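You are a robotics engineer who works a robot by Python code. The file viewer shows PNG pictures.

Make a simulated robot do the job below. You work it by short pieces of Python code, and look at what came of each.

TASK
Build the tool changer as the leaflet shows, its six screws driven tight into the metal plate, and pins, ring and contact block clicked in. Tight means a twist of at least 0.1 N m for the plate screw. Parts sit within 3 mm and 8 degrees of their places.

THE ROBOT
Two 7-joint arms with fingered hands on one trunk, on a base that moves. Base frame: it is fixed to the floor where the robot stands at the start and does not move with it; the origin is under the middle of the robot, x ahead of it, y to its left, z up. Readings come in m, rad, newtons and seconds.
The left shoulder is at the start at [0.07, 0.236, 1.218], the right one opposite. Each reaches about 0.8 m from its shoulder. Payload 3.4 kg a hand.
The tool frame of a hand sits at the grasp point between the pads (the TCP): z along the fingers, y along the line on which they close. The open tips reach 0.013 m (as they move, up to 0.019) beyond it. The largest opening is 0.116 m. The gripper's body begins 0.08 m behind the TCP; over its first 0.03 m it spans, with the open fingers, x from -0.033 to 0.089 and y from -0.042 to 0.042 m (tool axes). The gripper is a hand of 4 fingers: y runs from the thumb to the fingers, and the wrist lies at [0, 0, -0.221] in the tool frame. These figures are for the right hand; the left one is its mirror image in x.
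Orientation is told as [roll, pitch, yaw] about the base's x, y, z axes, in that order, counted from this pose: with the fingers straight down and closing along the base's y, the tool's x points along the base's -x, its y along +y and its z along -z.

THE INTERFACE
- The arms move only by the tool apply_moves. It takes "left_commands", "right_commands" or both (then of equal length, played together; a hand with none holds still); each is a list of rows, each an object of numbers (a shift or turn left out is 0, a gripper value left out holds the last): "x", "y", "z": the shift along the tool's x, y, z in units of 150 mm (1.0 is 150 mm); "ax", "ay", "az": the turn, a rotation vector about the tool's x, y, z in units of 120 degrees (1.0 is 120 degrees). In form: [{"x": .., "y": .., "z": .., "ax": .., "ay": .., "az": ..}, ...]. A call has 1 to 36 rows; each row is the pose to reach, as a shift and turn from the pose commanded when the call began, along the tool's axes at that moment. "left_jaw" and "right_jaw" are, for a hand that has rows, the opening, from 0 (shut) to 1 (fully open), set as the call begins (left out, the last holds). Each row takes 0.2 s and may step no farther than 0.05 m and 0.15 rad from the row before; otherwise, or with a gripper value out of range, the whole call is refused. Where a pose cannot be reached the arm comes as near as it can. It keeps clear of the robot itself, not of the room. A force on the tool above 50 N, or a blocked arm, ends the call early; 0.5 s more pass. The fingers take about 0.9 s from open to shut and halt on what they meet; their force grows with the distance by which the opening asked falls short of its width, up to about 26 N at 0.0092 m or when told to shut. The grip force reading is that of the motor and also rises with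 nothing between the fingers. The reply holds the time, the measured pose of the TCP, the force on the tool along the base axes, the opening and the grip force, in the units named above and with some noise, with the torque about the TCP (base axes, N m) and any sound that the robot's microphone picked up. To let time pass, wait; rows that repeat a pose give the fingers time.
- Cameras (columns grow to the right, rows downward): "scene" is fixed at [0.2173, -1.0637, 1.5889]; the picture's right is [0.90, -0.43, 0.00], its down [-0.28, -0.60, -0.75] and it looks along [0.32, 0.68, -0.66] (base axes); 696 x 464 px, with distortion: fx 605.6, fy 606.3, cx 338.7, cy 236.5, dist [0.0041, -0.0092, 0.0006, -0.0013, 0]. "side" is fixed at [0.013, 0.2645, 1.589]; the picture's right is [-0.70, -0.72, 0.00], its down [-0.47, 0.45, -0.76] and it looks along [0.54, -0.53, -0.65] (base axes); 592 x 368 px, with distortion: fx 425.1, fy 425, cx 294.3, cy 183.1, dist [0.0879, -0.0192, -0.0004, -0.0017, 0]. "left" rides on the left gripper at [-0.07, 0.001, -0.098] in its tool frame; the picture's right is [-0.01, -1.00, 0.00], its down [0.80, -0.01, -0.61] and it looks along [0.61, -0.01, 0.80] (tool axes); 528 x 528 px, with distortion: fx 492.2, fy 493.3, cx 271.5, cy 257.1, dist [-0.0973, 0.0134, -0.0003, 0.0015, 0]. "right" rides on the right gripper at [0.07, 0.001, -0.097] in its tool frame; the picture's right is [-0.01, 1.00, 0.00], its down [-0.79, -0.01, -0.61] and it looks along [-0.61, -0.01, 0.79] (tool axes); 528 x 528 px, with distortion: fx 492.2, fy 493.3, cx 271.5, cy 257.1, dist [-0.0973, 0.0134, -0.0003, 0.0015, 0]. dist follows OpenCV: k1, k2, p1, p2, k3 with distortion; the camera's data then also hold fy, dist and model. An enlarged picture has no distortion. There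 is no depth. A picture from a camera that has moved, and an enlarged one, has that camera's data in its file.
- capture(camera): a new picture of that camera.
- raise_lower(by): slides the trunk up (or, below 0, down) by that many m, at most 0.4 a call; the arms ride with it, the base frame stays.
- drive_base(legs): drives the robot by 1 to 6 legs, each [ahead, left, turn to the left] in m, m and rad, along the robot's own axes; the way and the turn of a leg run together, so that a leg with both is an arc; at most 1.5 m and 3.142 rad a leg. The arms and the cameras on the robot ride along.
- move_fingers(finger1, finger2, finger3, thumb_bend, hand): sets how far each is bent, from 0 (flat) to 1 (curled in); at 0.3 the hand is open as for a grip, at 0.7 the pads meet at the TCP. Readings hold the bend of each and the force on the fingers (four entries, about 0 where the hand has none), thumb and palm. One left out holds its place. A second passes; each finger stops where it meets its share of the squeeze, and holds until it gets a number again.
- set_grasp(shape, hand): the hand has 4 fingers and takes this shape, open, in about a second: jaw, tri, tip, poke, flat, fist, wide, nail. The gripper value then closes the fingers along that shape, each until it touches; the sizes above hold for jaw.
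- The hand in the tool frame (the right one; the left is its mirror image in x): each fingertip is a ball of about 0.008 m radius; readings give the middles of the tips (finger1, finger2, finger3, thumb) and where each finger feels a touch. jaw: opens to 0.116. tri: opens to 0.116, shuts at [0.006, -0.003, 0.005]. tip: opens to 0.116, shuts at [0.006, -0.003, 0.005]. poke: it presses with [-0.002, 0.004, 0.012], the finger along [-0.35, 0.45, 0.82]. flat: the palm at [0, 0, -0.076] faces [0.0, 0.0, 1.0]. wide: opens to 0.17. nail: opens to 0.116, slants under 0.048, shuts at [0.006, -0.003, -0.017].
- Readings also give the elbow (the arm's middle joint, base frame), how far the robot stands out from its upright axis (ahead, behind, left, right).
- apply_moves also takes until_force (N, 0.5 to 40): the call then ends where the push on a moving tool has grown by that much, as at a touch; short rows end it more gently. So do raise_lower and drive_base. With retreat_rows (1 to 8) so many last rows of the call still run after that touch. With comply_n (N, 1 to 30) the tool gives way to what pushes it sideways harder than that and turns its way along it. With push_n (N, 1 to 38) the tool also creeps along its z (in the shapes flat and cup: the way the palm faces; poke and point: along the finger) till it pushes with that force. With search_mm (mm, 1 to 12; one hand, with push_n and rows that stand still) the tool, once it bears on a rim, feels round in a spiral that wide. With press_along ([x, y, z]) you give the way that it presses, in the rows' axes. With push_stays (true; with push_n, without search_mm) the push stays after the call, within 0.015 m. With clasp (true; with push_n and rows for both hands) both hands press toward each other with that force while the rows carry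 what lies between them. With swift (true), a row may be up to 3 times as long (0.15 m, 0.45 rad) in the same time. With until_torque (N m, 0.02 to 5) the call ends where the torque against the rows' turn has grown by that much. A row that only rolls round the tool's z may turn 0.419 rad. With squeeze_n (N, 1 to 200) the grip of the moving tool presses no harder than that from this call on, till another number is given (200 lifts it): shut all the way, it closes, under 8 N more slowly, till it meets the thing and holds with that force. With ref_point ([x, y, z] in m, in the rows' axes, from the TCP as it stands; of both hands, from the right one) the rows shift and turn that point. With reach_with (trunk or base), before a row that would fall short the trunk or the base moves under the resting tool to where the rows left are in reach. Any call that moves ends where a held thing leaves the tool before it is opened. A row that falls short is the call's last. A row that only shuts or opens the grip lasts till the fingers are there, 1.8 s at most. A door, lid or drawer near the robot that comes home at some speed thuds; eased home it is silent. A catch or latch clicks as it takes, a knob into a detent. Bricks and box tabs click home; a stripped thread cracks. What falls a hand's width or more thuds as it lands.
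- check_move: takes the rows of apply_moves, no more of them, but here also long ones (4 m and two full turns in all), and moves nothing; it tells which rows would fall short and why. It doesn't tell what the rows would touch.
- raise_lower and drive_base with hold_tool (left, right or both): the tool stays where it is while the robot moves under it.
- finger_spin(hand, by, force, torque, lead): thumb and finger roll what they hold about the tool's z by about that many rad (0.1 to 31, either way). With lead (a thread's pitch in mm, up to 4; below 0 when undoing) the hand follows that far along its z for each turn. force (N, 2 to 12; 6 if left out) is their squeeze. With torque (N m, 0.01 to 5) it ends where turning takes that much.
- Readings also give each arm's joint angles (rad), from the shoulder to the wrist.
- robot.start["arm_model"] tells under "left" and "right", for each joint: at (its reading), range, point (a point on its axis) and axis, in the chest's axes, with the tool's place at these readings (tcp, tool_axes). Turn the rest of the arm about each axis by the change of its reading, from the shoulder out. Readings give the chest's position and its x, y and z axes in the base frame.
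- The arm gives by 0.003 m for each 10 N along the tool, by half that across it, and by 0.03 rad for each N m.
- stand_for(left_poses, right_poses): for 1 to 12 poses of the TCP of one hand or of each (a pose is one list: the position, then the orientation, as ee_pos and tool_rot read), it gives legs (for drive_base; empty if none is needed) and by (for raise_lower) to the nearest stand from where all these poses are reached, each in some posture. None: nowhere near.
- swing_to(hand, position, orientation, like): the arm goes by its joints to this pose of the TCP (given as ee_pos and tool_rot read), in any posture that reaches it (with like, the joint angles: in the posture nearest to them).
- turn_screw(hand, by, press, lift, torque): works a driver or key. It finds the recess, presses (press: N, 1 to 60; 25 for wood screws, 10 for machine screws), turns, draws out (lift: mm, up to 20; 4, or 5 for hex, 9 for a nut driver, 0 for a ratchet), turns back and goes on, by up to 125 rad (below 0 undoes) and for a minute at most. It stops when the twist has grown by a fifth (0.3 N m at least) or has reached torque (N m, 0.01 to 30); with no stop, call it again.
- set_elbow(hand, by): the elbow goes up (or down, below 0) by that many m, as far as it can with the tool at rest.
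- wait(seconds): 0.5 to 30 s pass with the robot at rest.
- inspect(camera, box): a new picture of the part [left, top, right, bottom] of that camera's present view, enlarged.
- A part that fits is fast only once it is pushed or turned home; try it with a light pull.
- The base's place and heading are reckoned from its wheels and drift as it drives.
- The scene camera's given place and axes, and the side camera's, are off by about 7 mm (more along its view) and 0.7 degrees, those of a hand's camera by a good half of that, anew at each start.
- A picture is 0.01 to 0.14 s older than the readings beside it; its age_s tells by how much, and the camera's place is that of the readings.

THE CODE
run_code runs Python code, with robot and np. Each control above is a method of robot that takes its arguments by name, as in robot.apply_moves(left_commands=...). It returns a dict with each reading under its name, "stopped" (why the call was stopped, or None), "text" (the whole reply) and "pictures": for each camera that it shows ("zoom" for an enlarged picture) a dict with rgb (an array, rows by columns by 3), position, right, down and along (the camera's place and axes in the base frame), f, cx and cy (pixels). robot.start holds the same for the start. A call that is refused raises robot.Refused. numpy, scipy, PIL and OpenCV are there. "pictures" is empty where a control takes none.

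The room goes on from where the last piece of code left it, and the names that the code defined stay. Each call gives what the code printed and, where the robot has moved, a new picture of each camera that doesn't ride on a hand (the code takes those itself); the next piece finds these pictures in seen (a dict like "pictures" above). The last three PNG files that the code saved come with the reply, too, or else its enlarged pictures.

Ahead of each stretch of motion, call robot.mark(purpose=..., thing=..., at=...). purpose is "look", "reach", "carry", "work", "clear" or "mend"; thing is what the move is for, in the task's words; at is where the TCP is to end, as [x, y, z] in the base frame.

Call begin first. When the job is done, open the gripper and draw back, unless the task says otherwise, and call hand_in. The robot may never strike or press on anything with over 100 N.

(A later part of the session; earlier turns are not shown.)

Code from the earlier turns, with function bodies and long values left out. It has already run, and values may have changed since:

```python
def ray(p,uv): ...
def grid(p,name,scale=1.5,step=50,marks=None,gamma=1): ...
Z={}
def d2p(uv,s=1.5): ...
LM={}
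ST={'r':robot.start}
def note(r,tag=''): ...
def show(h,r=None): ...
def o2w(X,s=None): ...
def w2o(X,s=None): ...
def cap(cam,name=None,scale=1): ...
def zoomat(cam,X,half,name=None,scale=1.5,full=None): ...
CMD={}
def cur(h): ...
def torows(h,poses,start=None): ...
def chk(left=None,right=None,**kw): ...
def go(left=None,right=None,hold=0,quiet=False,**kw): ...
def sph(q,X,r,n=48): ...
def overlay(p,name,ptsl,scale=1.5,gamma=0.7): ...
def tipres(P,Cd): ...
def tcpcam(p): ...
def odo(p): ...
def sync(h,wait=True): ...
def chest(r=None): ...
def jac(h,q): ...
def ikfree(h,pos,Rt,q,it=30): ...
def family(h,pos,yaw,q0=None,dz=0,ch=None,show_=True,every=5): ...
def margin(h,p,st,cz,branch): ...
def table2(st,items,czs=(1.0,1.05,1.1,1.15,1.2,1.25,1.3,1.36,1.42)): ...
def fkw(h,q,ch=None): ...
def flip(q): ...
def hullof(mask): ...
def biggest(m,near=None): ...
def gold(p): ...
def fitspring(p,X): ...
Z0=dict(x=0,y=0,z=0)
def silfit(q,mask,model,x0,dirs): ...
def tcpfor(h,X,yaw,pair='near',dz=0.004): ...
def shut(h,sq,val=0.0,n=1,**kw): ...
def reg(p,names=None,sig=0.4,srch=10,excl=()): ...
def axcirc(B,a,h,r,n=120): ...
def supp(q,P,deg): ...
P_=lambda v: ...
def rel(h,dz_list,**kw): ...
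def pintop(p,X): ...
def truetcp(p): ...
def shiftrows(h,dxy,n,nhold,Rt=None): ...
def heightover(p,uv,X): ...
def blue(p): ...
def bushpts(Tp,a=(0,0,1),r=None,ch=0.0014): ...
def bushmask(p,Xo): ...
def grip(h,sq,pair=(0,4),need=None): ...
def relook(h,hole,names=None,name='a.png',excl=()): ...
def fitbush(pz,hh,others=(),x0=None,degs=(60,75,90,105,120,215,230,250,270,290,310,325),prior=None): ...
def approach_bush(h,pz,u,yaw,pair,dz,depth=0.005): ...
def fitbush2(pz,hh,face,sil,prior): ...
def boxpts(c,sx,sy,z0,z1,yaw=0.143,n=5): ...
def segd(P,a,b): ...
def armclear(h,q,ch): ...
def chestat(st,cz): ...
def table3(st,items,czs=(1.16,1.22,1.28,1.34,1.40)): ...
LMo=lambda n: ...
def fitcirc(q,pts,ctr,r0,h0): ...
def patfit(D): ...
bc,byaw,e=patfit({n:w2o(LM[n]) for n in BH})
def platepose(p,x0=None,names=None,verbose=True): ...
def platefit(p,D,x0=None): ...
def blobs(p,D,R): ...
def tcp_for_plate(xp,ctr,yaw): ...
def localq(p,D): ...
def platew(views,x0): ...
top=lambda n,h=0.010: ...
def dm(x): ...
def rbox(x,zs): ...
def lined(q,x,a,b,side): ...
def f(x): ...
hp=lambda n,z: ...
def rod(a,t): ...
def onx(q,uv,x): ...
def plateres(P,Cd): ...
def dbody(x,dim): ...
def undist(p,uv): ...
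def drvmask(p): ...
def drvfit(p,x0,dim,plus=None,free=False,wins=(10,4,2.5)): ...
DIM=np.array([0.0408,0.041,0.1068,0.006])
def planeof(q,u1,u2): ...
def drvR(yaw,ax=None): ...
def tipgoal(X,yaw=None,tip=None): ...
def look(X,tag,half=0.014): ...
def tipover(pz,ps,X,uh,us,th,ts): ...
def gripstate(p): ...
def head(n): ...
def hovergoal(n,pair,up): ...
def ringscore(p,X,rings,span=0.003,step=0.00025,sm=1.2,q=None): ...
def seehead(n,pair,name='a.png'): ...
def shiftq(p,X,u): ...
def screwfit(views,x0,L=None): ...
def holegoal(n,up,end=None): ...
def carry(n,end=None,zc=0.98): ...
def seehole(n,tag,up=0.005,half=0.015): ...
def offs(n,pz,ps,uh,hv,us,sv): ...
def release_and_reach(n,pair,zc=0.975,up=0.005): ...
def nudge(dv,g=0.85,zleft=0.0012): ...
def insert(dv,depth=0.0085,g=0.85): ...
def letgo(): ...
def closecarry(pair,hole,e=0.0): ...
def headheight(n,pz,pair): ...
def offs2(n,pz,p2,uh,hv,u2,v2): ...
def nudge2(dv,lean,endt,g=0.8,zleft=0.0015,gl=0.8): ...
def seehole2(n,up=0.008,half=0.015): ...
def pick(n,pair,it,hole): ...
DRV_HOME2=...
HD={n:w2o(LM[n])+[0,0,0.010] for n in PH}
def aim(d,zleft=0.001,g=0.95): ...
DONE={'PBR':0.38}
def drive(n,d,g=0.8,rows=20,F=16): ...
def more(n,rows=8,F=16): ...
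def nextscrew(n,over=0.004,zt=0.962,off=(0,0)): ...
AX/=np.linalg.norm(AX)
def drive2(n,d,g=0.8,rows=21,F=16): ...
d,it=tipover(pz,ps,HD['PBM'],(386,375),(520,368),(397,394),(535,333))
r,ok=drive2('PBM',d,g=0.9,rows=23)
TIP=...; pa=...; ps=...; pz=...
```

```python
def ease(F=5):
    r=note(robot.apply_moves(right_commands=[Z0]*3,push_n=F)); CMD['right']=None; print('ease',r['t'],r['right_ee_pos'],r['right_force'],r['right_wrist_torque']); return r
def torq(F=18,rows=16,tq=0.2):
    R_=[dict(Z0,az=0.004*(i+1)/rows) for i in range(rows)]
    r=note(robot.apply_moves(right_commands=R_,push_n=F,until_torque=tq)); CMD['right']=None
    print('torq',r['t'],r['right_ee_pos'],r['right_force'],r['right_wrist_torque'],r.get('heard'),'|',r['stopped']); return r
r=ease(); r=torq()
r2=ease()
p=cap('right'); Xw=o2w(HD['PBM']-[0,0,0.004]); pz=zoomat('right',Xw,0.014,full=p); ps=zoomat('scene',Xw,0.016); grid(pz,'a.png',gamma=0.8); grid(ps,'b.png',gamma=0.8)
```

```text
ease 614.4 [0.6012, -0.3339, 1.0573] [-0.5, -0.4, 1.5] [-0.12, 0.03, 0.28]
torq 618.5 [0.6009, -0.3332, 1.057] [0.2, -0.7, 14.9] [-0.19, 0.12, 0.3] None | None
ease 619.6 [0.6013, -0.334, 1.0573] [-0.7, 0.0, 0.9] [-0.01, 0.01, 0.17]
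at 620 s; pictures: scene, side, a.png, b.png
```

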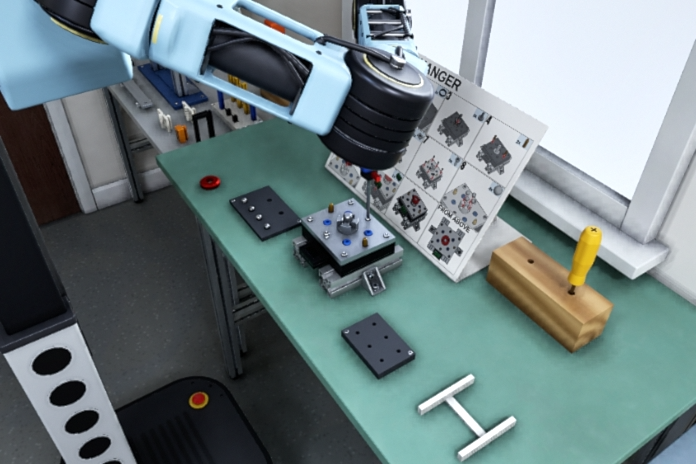

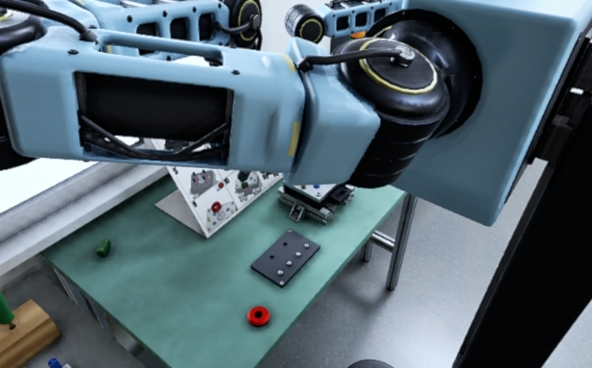

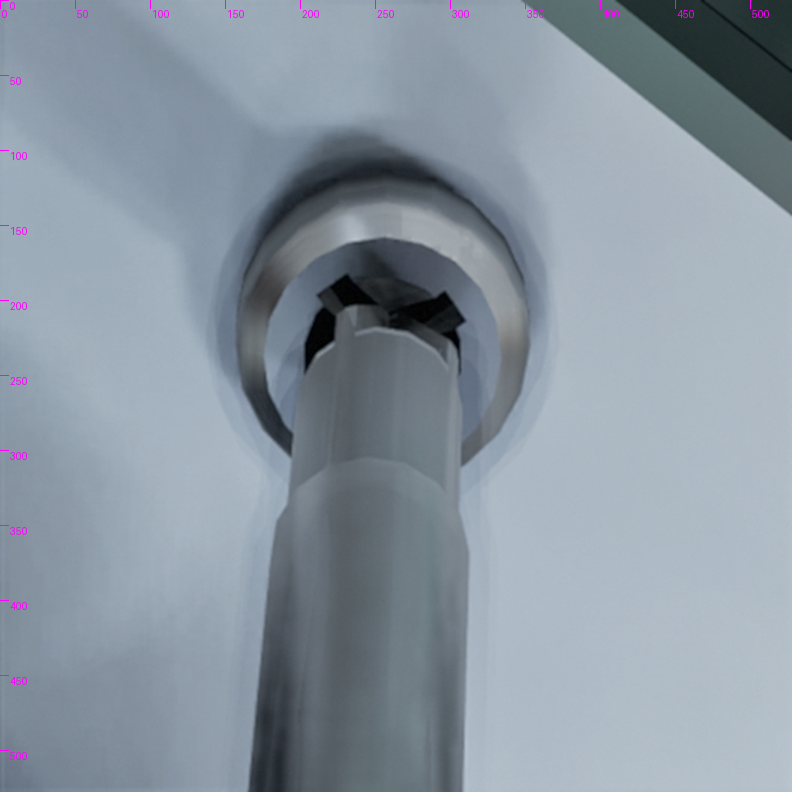

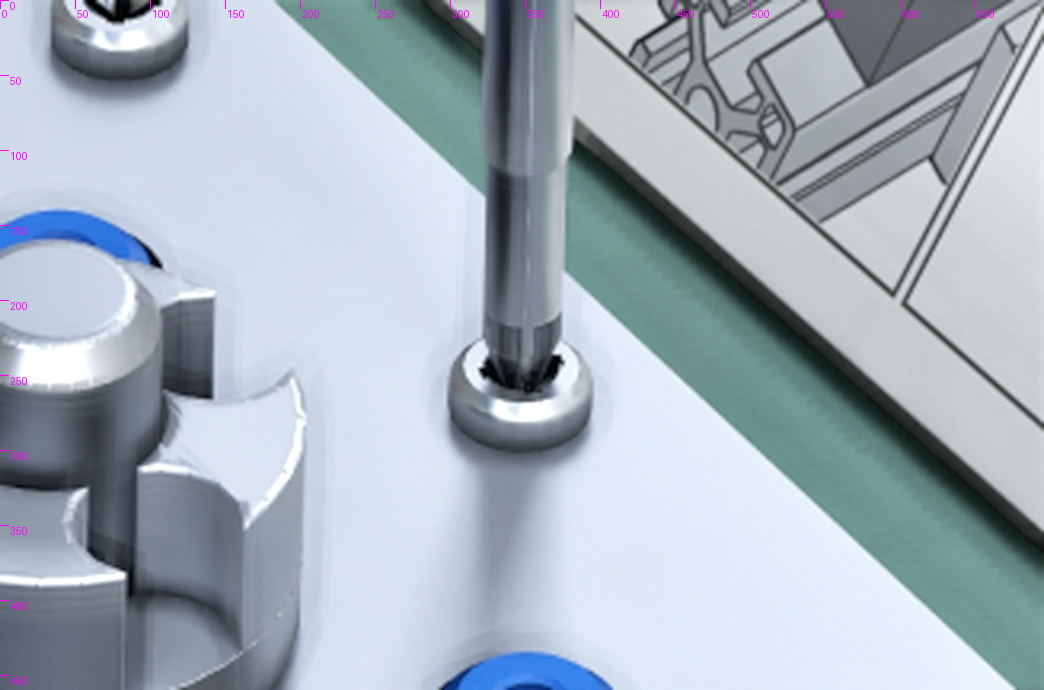

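```python
DONE['PBM']=0.3; TIP=np.array([-0.0033,0.004,0.139]); p,pz,ps=nextscrew('PFM',zt=0.962)
```

```text
None None [0.2, -0.4, -3.7] [0.0, 0.01, -0.02]
right TCPcam [ 0.5146 -0.3421  1.0723] [-0.0186  0.0054 -2.3555] reading [ 0.5152 -0.344   1.0738] F [-0.4, 0.2, -3.7]
grip [ 17.1  16.2 -18.  -16.1] [32.6, 30.3, 32.3, 0.0, 30.0, 7.2]
at 623 s; pictures: scene, side, a.png, b.png
```

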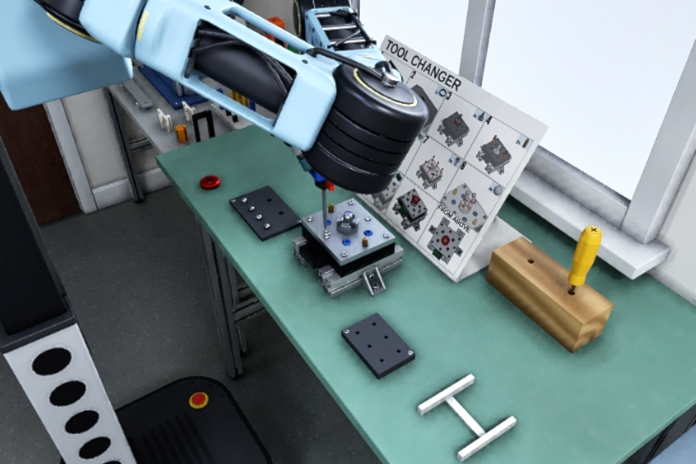

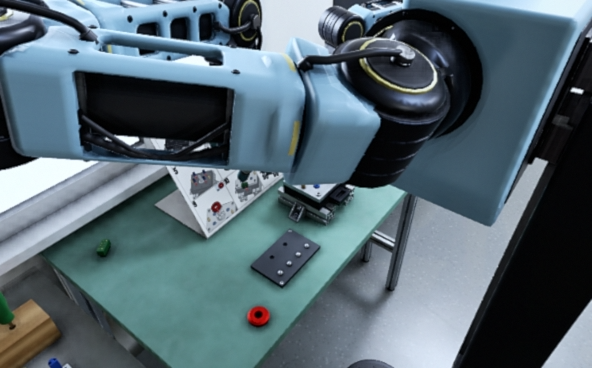

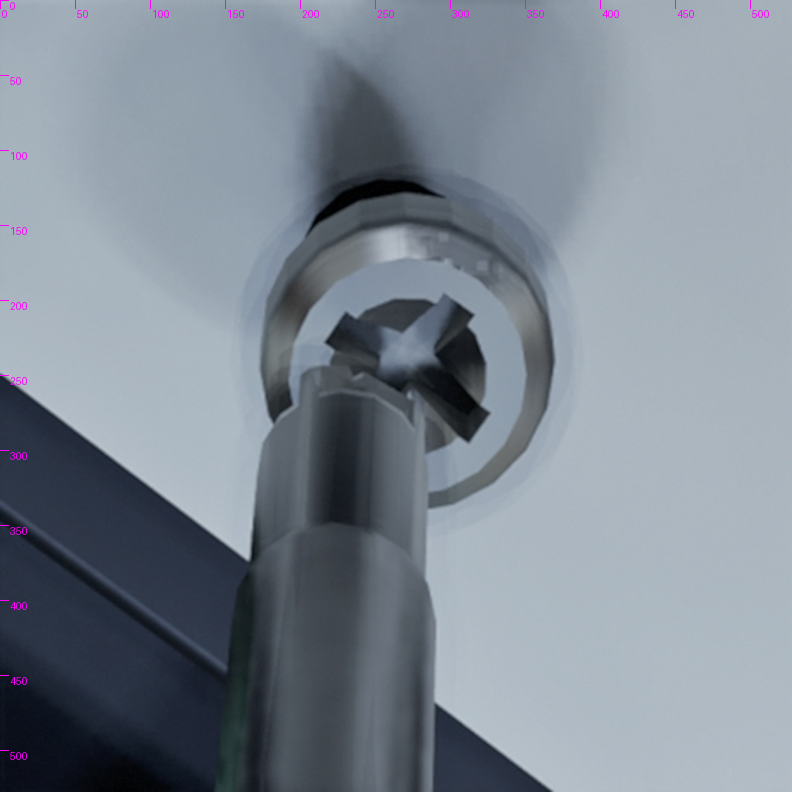

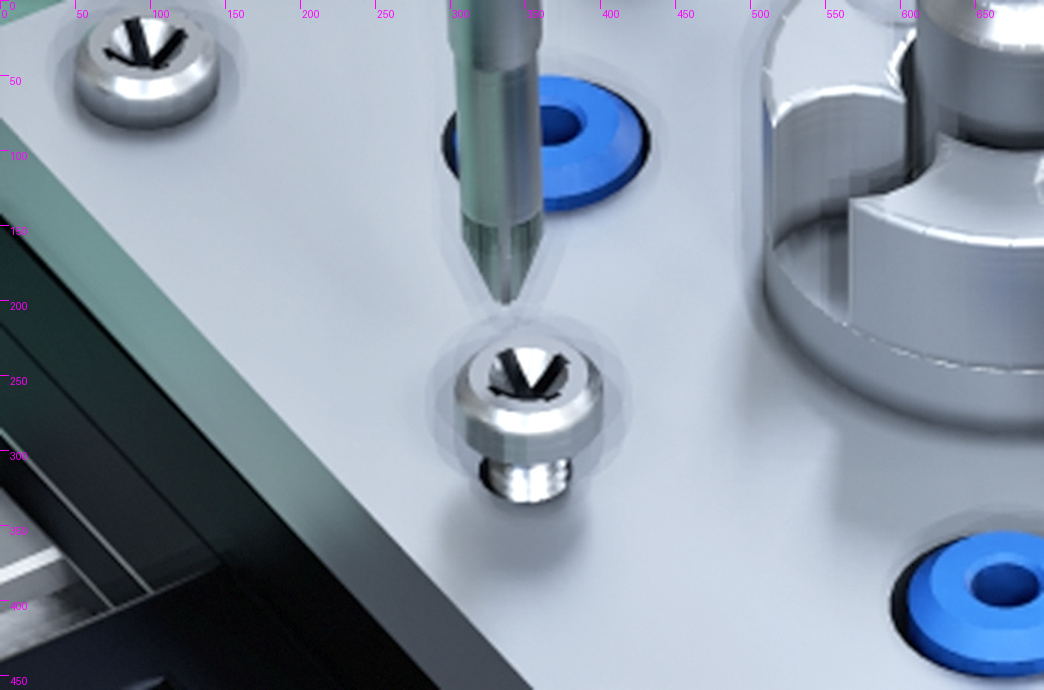

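```python
d,it=tipover(pz,ps,HD['PFM'],(408,374),(529,374),(344,420),(505,300))
def drive3(n,d,g=0.9,rows=26,F=16):
    T,Rt=CMD['right']; dd=np.array([-g*d[0],-g*d[1],0]); dz=max(0.001,d[2]+0.002)
    robot.mark(purpose='work',thing='screw',at=[float(v) for v in T+dd-[0,0,dz+0.007]])
    PS=[(T+dd*0.8-[0,0,dz*0.25],Rt),(T+dd-[0,0,dz*0.6],Rt),(T+dd-[0,0,dz],Rt)]
    r=note(robot.apply_moves(right_commands=torows('right',PS),until_force=4)); CMD['right']=None; show('right')
    if r['right_ee_pos'][2]>1.0668 and r['right_force'][2]>0: print('high'); return r,False
    r=note(robot.apply_moves(right_commands=[Z0]*rows,push_n=F)); CMD['right']=None; print(r['t'],r['right_ee_pos'],r['right_force'],r['right_wrist_torque'],r.get('heard'),r['stopped'])
    best=r['right_wrist_torque'][2]
    for k in range(3):
        if best>0.2: break
        r=ease(); best=max(best,r['right_wrist_torque'][2])
        if best>0.2: break
        r=torq(rows=8); best=max(best,r['right_wrist_torque'][2])
    DONE[n]=best; return r,best>0.2
r,ok=drive3('PFM',d,g=0.95)
if r['right_force'][2]>5: ease()
p=cap('right'); Xw=o2w(HD['PFM']-[0,0,0.004]); pz=zoomat('right',Xw,0.014,full=p); ps=zoomat('scene',Xw,0.016); grid(pz,'a.png',gamma=0.8); grid(ps,'b.png',gamma=0.8); print(DONE)
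```

```text
tip-target mm [-1.22  1.83  6.13] [0.21, 0.21] cam shifts [-0.5  0.3] [-0.4 -0.6] tip in tool [ -2.8   5.  138.4]
right t 623.8 stop None pos [ 0.5176 -0.3455  1.0663] rot [-0.018  0.005 -2.356] F [-0.9, -1.0, -0.1] T [-0.07, 0.1, -0.04] w 0.0225 gf 25.6 ff [32.2, 30.5, 32.9, 0.0, 30.0, 8.0]
    right joints allow a turn about the tool's z of: [0.873, -5.236] | stops so far: 1, the hardest at 64 N
629.4 [0.5155, -0.3441, 1.0576] [-1.6, -0.7, 13.6] [-0.23, 0.21, 0.4] None None
ease 630.9 [0.5162, -0.3434, 1.0579] [-2.6, 0.2, -0.1] [-0.07, 0.16, 0.1]
{'PBR': 0.38, 'PFL': 0.41, 'PBL': 'ratchet', 'PFR': 0.23, 'PBM': 0.3, 'PFM': 0.4}
at 631 s; pictures: scene, side, a.png, b.png
```

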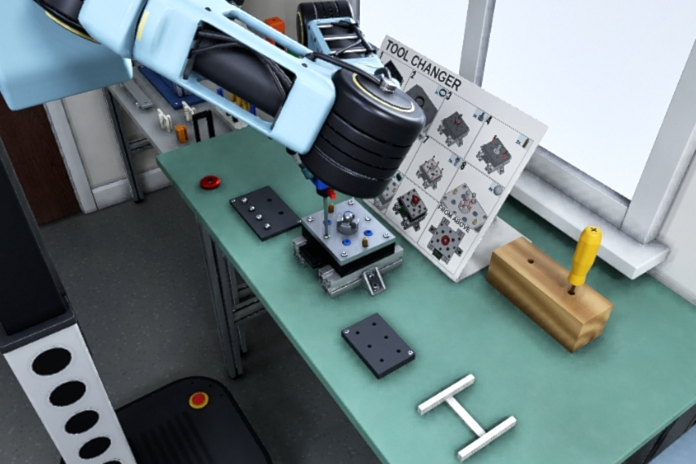

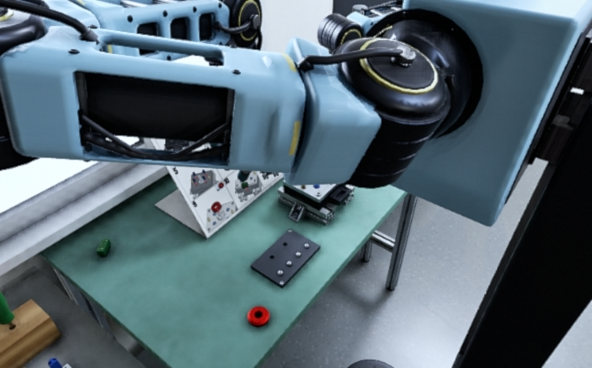

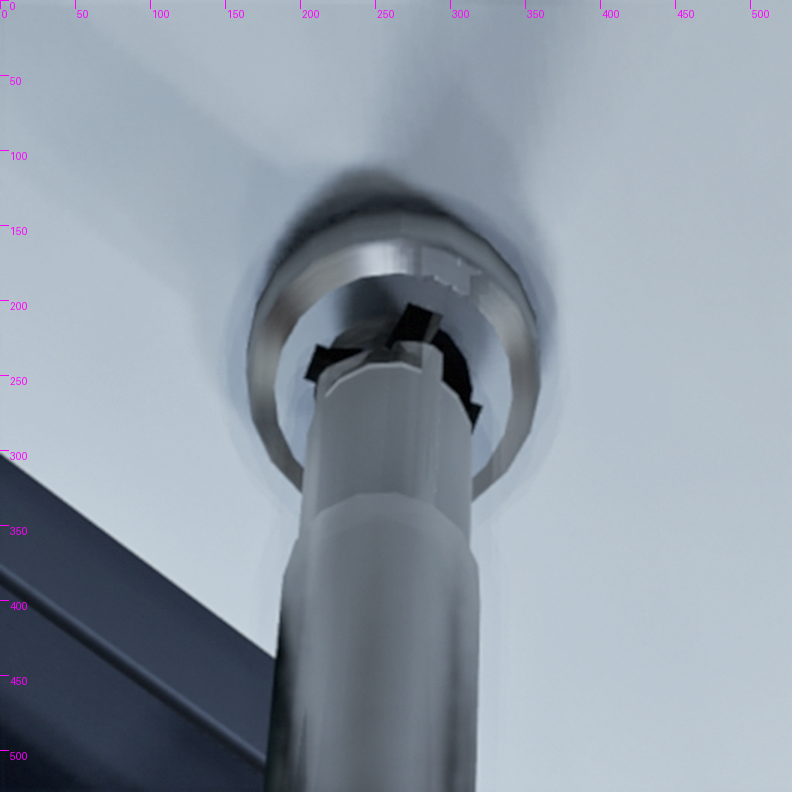

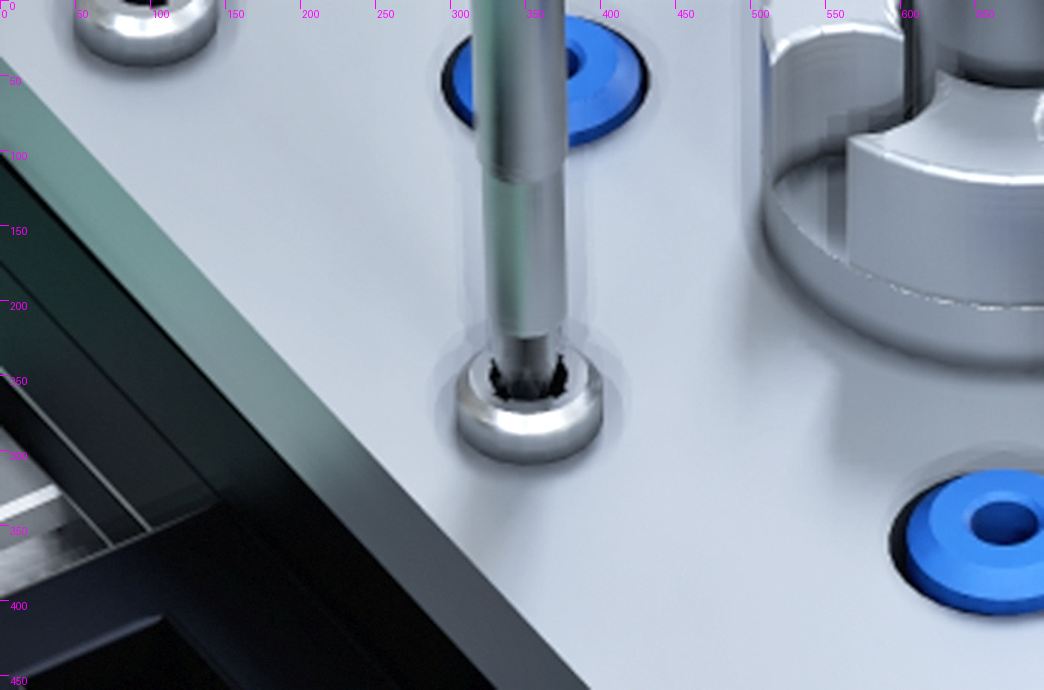

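```python
TIP=np.array([-0.003,0.0046,0.139]); HD['PBL']=w2o(LM['PBL'])+[0,0,0.004]
p,pz,ps=nextscrew('PBL',zt=0.962)
```

```text
None None [0.6, -0.7, -3.4] [-0.01, 0.0, -0.03]
right TCPcam [ 0.5933 -0.28    1.0641] [-0.0151  0.0095 -2.3476] reading [ 0.5945 -0.2801  1.0656] F [0.6, -0.1, -3.4]
grip [ 15.4  16.2 -18.  -16.1] [32.5, 30.2, 32.1, 0.1, 30.0, 6.6]
at 634 s; pictures: scene, side, a.png, b.png
```

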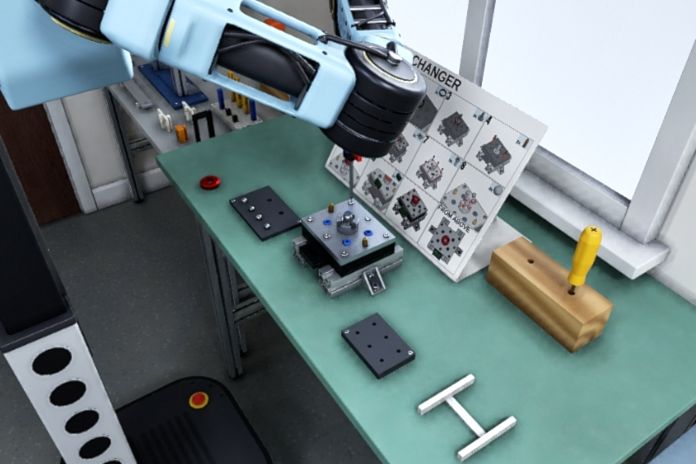

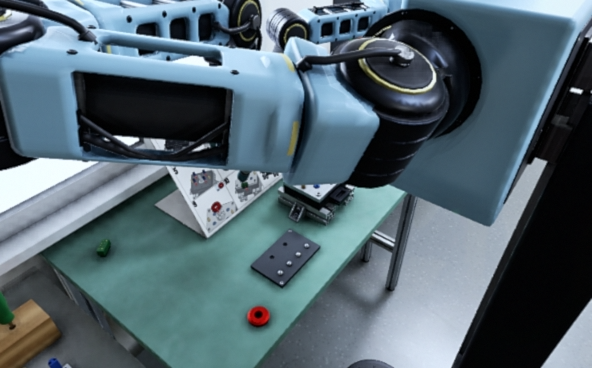

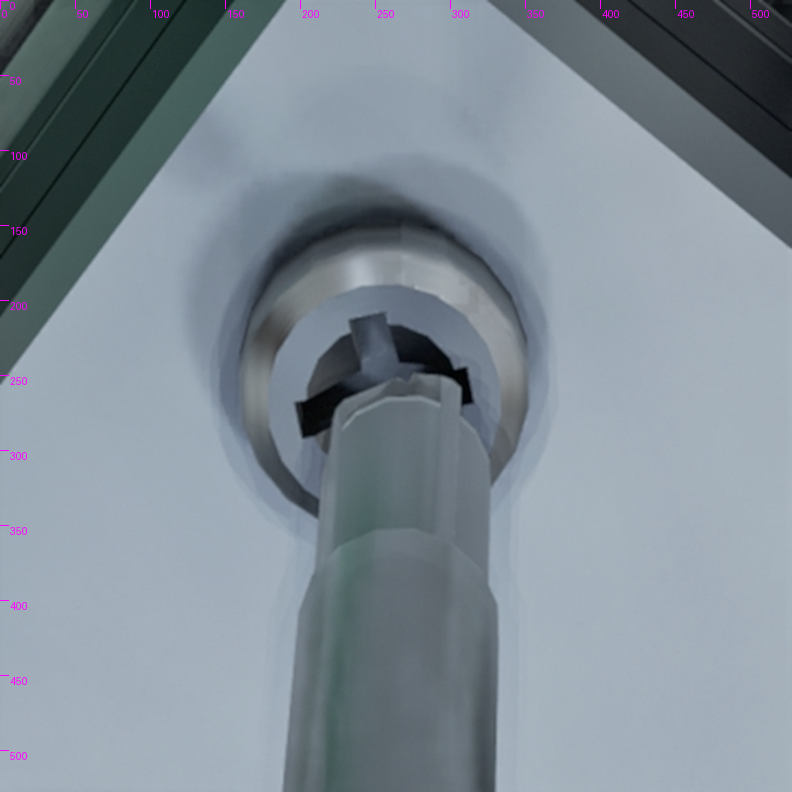

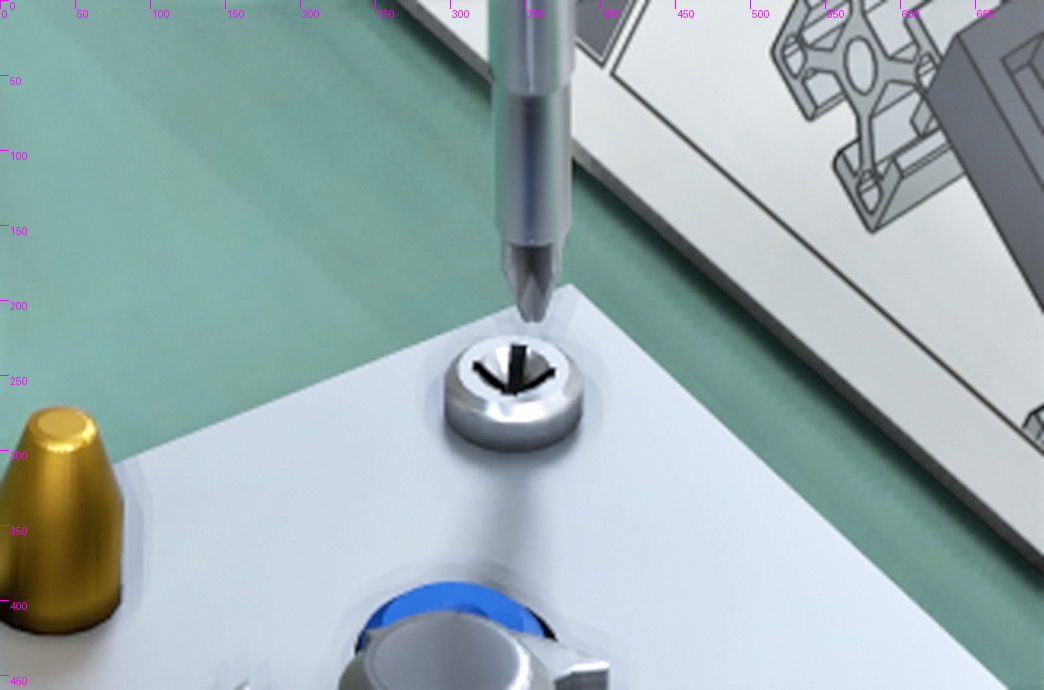

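```python
d,it=tipover(pz,ps,HD['PBL'],(385,399),(513,369),(406,426),(534,317))
r,ok=drive3('PBL',d,g=0.9,rows=8)
if r['right_force'][2]>5: ease()
p=cap('right'); Xw=o2w(HD['PBL']); pz=zoomat('right',Xw,0.014,full=p); ps=zoomat('scene',Xw,0.016); grid(pz,'a.png',gamma=0.8); grid(ps,'b.png',gamma=0.8); print(DONE)
```

```text
tip-target mm [ 1.26 -0.24  4.91] [0.33, 0.33] cam shifts [ 0.4 -0.7] [ 0.6 -0.3] tip in tool [ -2.2   4.6 136.8]
right t 635.1 stop None pos [ 0.5927 -0.2785  1.0592] rot [-0.013  0.008 -2.35 ] F [0.4, -1.2, -2.0] T [-0.12, -0.01, 0.02] w 0.0223 gf 26.4 ff [32.7, 30.8, 32.3, 0.0, 29.8, 6.8]
    right joints allow a turn about the tool's z of: [1.047, -5.061] | stops so far: 1, the hardest at 64 N
636.9 [0.5922, -0.2782, 1.0566] [-0.2, -1.6, 13.5] [-0.15, 0.09, 0.46] None None
ease 638.1 [0.5918, -0.2791, 1.0586] [-1.3, -0.5, 5.0] [-0.13, 0.04, 0.0]
{'PBR': 0.38, 'PFL': 0.41, 'PBL': 0.46, 'PFR': 0.23, 'PBM': 0.3, 'PFM': 0.4}
at 639 s; pictures: scene, side, a.png, b.png
```

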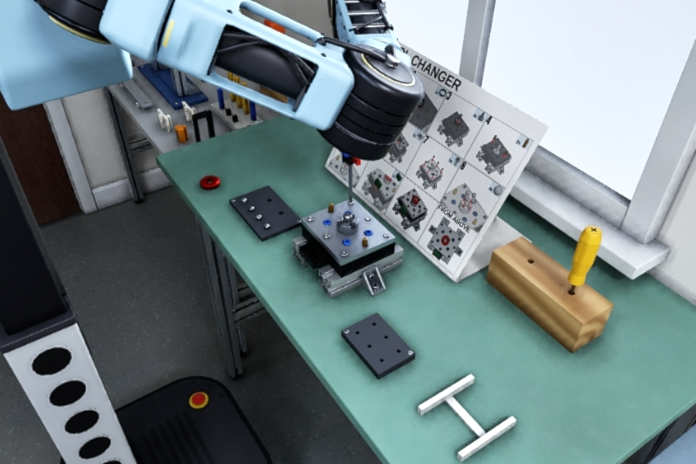

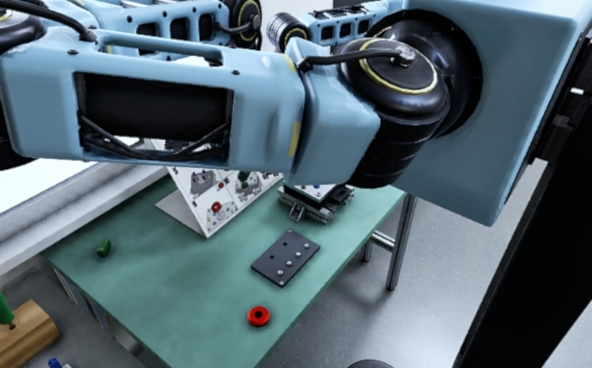

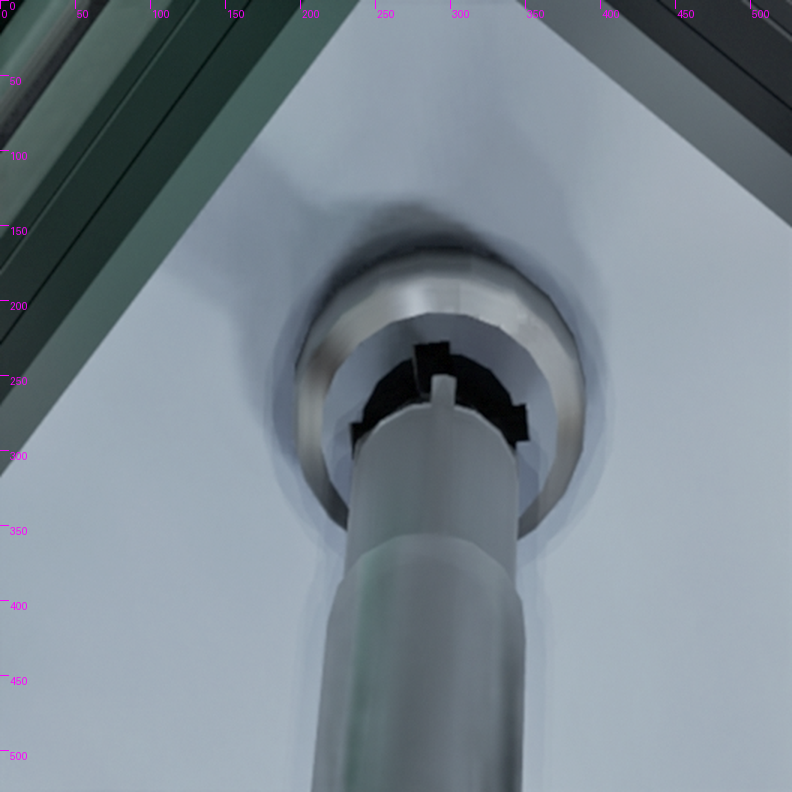

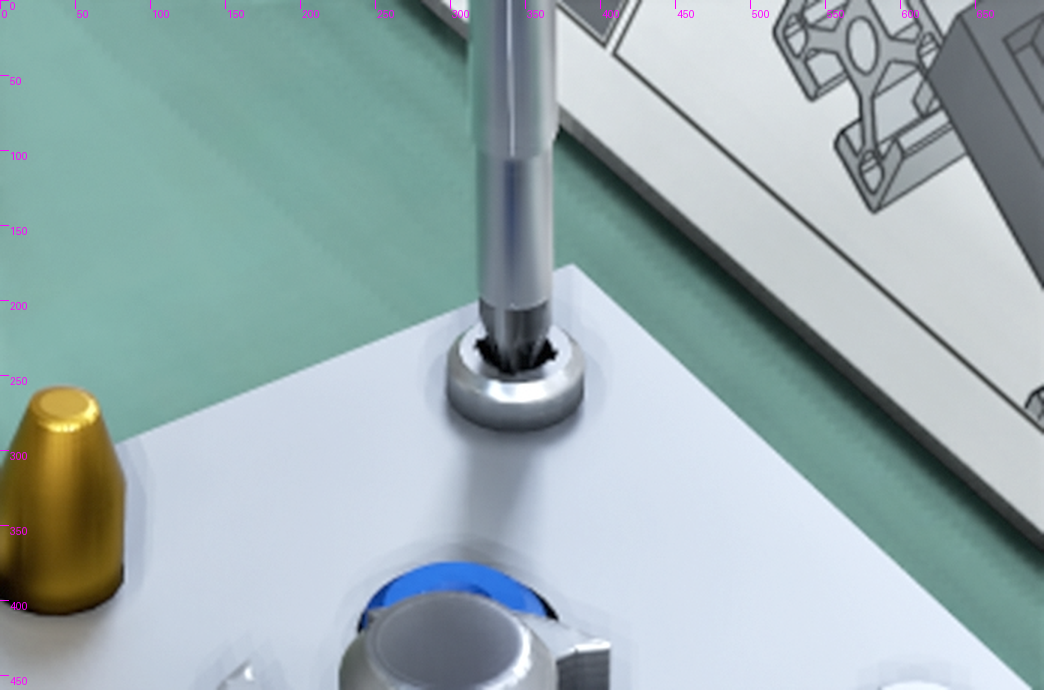

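```python
TIP=np.array([-0.0026,0.0046,0.139]); AX=np.array([-0.013,0.027,1.0]); AX/=np.linalg.norm(AX)
r=ST['r']; T,Rt=cur('right'); T=T-[0,0,0.00032*(r['right_force'][2]+3)]; CMD['right']=(T,Rt)
EH=w2o(LM['eHole']); YR=2.49-2*np.pi
W=[(T+[0,0,0.012],None),(T+[0,0,0.026],None),tipgoal([0.603,-0.31,0.968],-2.4),tipgoal([0.625,-0.46,0.968],-2.75),tipgoal([0.68,-0.545,0.962],-3.2),tipgoal([0.765,-0.548,0.95],-3.65),tipgoal(EH+[0,0,0.022],YR),tipgoal(EH+[0,0,0.008],YR)]
r=chk(right=W,v=0.03,rad=0.02)
if 'every row' in r['text']:
    robot.mark(purpose='carry',thing='electric driver',at=[float(v) for v in W[-1][0]])
    r=go(right=W,v=0.03,rad=0.02)
    p,pz,ps=look(EH+[0,0,0.004],'stand3',half=0.016)
    T,Rt=CMD['right']; pw=zoomat('scene',o2w(EH+[0,0,0.06]),0.075); grid(pw,'c.png',gamma=0.9)
```

```text
19 rows: every row is in reach
right fingertips at the last pose, as now bent (base frame): [[0.803, -0.564, 1.053], [0.773, -0.541, 1.053], [0.794, -0.514, 1.053], [0.824, -0.54, 1.055]]
right t 644.0 stop None pos [ 0.7994 -0.539   1.0566] rot [-0.027  0.008  2.486] F [-0.1, 0.4, -3.2] T [-0.01, -0.01, -0.02] w 0.0227 gf 26.2 ff [31.2, 29.4, 31.0, 0.0, 29.3, 4.9]
    right joints allow a turn about the tool's z of: [0.698, -5.236] | stops so far: 1, the hardest at 64 N
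    err mm [ 0.3 -1.2 -0.6] mrad [ 3.   4.  -3.8] q [1.147, 0.621, -1.047, 0.67, 1.168, -1.435, 2.354] elb [0.487, -0.5557, 1.3255] chest z 1.4092
right TCPcam [ 0.7985 -0.539   1.0568] [-0.0285  0.007   2.4884] reading [ 0.7993 -0.5389  1.0566] F [0.3, -0.7, -2.7]
grip [ 17.2  16.2 -18.  -16.1] [31.2, 29.5, 31.0, 0.1, 29.5, 4.9]
at 644 s; pictures: scene, side, a.png, b.png, c.png
```

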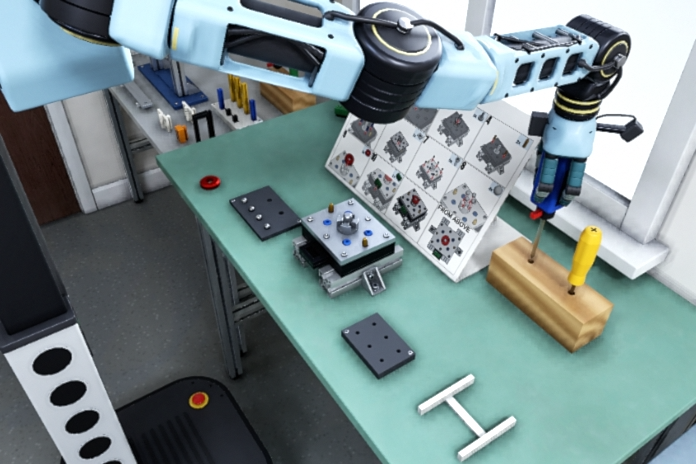

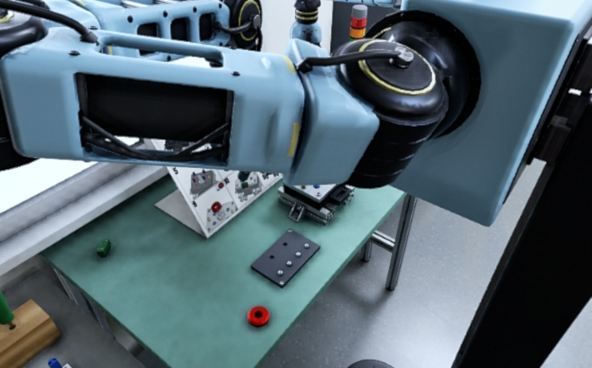

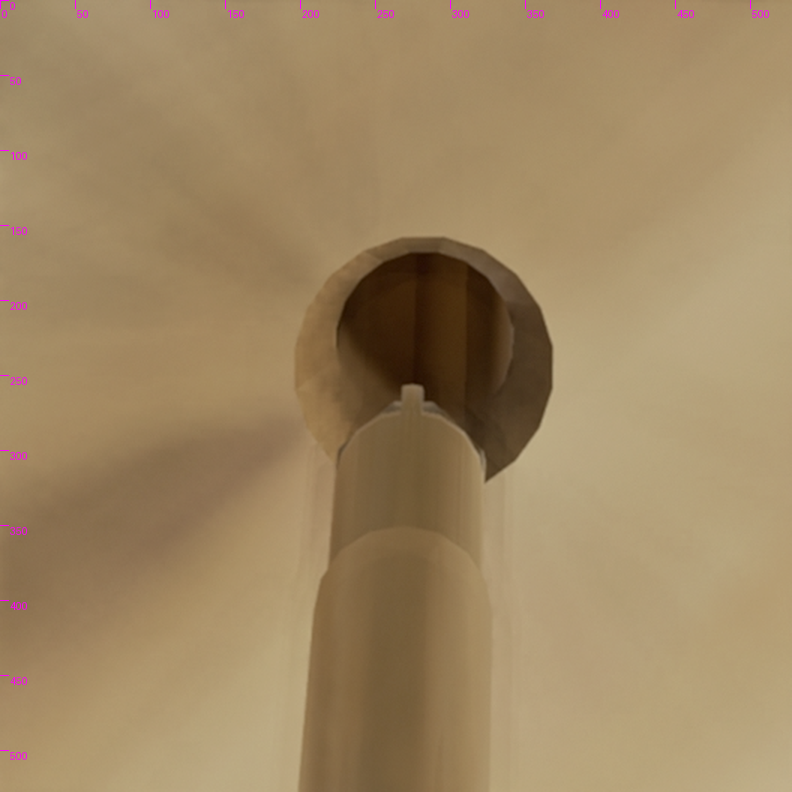

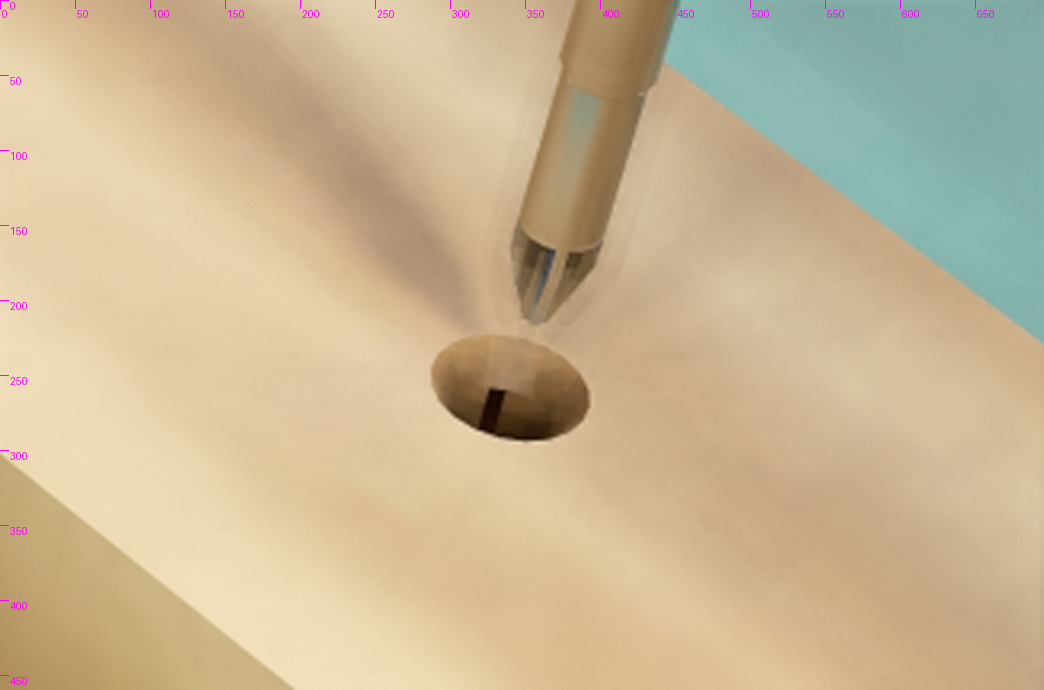

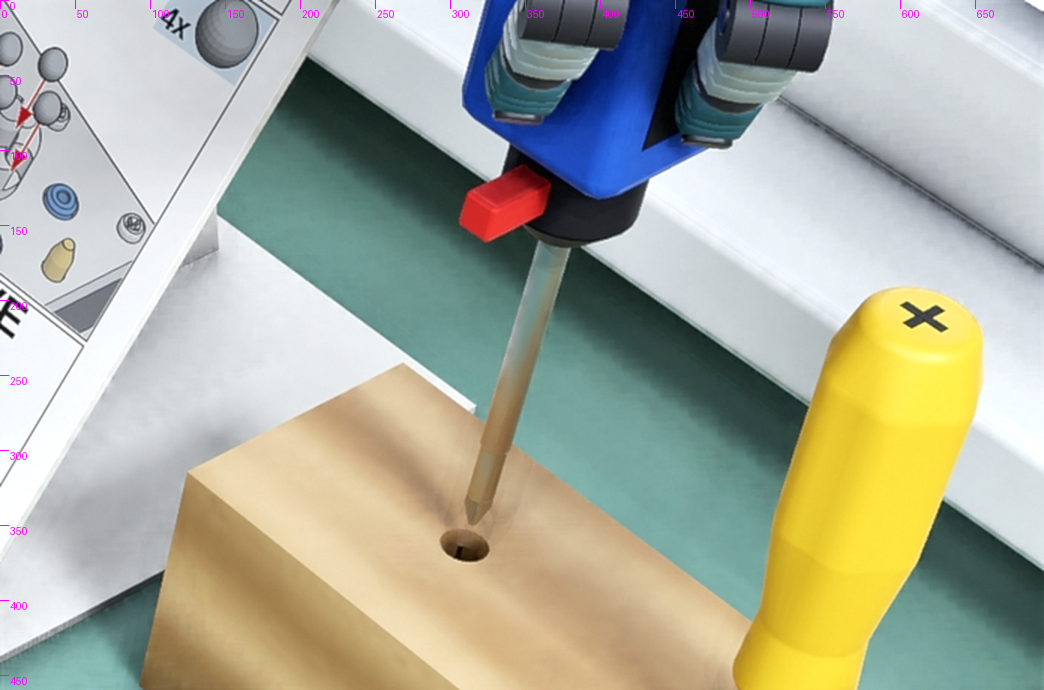

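```python
d,it=tipover(pz,ps,EH,(424,366),(510,388),(412,437),(535,320))
def nrm(p,u1,u2):
    q=odo(p); a=ray(q,d2p(u1)); b=ray(q,d2p(u2)); a=a[1] if isinstance(a,tuple) else a; b=b[1] if isinstance(b,tuple) else b
    n=np.cross(np.ravel(a),np.ravel(b)); return n/np.linalg.norm(n)
n1=nrm(pw,(473,523),(554,246)); n2=nrm(pz,(412,480),(394,790)); ax=np.cross(n1,n2); ax/=ax[2]; print('lean',ax,n1,n2)
print(DRV_HOME2[0],DRV_HOME2[3])
```

```text
tip-target mm [-0.02  0.24  6.89] [0.59, 0.59] cam shifts [-1.1  0.1] [-0.  -0.1] tip in tool [ -2.1   4.4 139.8]
lean [0.009  0.0035 1.    ] [ 0.657  -0.7539 -0.0032] [ 0.6498  0.7601 -0.0085]
[ 0.7984 -0.5387  0.9856] 1.3236
at 644 s; pictures: none, as the robot has not moved
```

```python
robot.mark(purpose='carry',thing='electric driver',at=[0.799,-0.539,0.985])
r=note(robot.raise_lower(by=-0.074,until_force=4)); CMD['right']=None; CMD['left']=None; show('right'); print(r['chest position'])
pw=zoomat('scene',o2w(EH+[0,0,0.06]),0.075); grid(pw,'c.png',gamma=0.9)
```

```text
right t 649.5 stop the force on the tool changed by as much as was asked; the commanded pose is now the measured one pos [ 0.7986 -0.5384  0.9859] rot [-0.026  0.005  2.487] F [-0.9, -0.6, -2.2] T [-0.06, 0.05, 0.0] w 0.0227 gf 26.1 ff [31.3, 30.4, 31.0, 0.0, 29.4, 4.5]
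    stops so far: 1, the hardest at 64 N | stopped: the force on the tool changed by as much as was asked; the commanded pose is now the measured one
[0.1469, -0.2279, 1.3395]
at 650 s; pictures: scene, side, c.png
```

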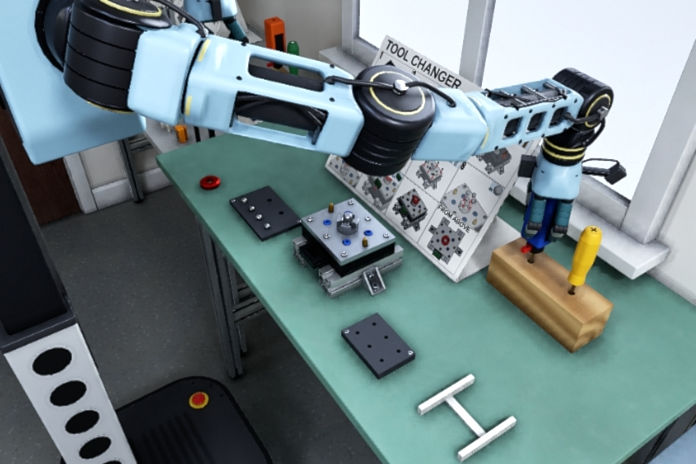

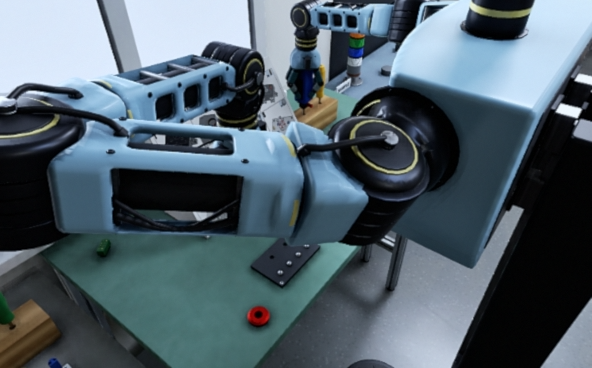

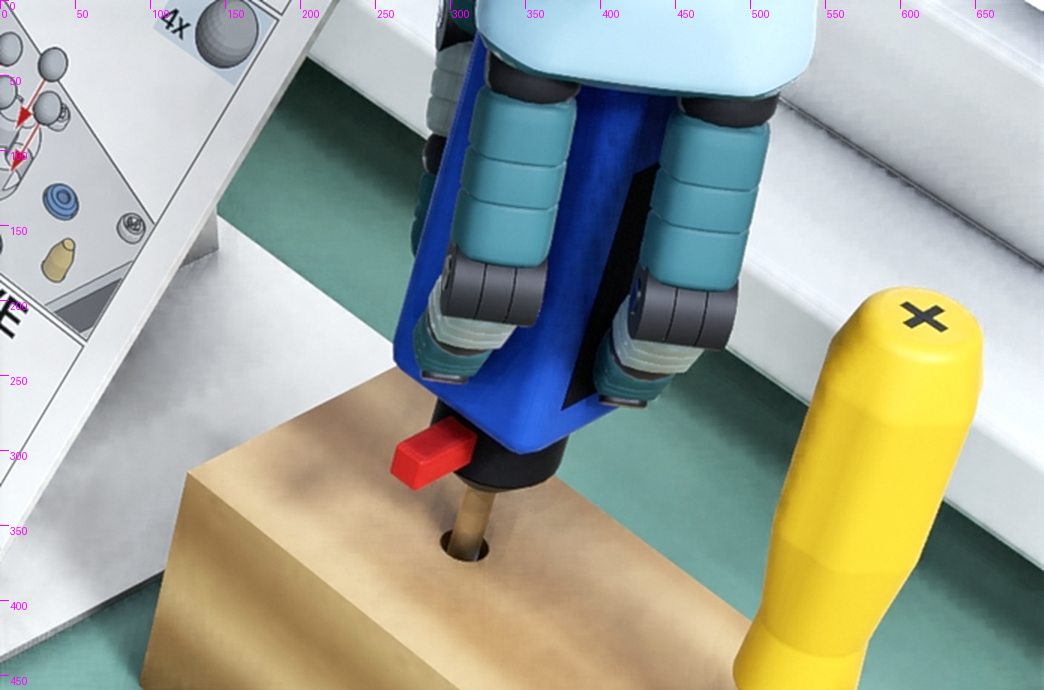

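```python
T,Rt=cur('right')
robot.mark(purpose='clear',thing='electric driver',at=[float(v) for v in T+[0,0,0.11]])
r=note(robot.apply_moves(right_commands=[Z0],right_jaw=0.40)); print(r['right_gripper_width'],r['right_finger forces'],r['right_force'])
r=go(right=[(T+[0,0,0.11],None)],v=0.025,until_force=None) if False else go(right=[(T+[0,0,0.108],None)],v=0.025)
p=sync('right'); x=drvfit(p,[0,0,0.026,0,0,-np.pi/4],DIM)
pw=zoomat('scene',o2w(EH+[0,0,0.08]),0.1); grid(pw,'b.png',gamma=0.9)
pa=zoomat('scene',o2w(bc)+[0,0,0.015],0.07); grid(pa,'c.png',gamma=0.9); Z['sc_driven']=pa
```

```text
0.0482 [0.0, 0.0, 0.1, 0.1, 0.0, 2.0] [0.3, -0.1, 1.8]
right t 653.1 stop None pos [ 0.7997 -0.5416  1.0924] rot [-0.028  0.009  2.487] F [-0.8, -0.3, -0.1] T [-0.02, 0.02, -0.02] w 0.048 gf 0.1 ff [0.0, 0.1, 0.1, 0.1, 0.0, 0.0]
    right joints allow a turn about the tool's z of: [0.524, -5.411] | stops so far: 1, the hardest at 64 N
    err mm [ 1.1 -3.2 -1.5] mrad [ 0. -0. -0.] q [1.304, 0.717, -1.056, 0.84, 1.206, -1.651, 2.426] elb [0.4907, -0.5748, 1.2933] chest z 1.3387
right TCPcam [ 0.8016 -0.5398  1.0932] [-0.029   0.0073  2.489 ] reading [ 0.7997 -0.5415  1.0925] F [0.3, -0.5, 0.6]
top [ 0.2 -0.9 25.8] mrad [ -26.2  -25.5 -797.3] [ 40.8  41.  106.8   6. ] at tips [ 0.4 -1.6  5. ] res 0.45 178
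at 654 s; pictures: scene, side, a.png, b.png, c.png
```

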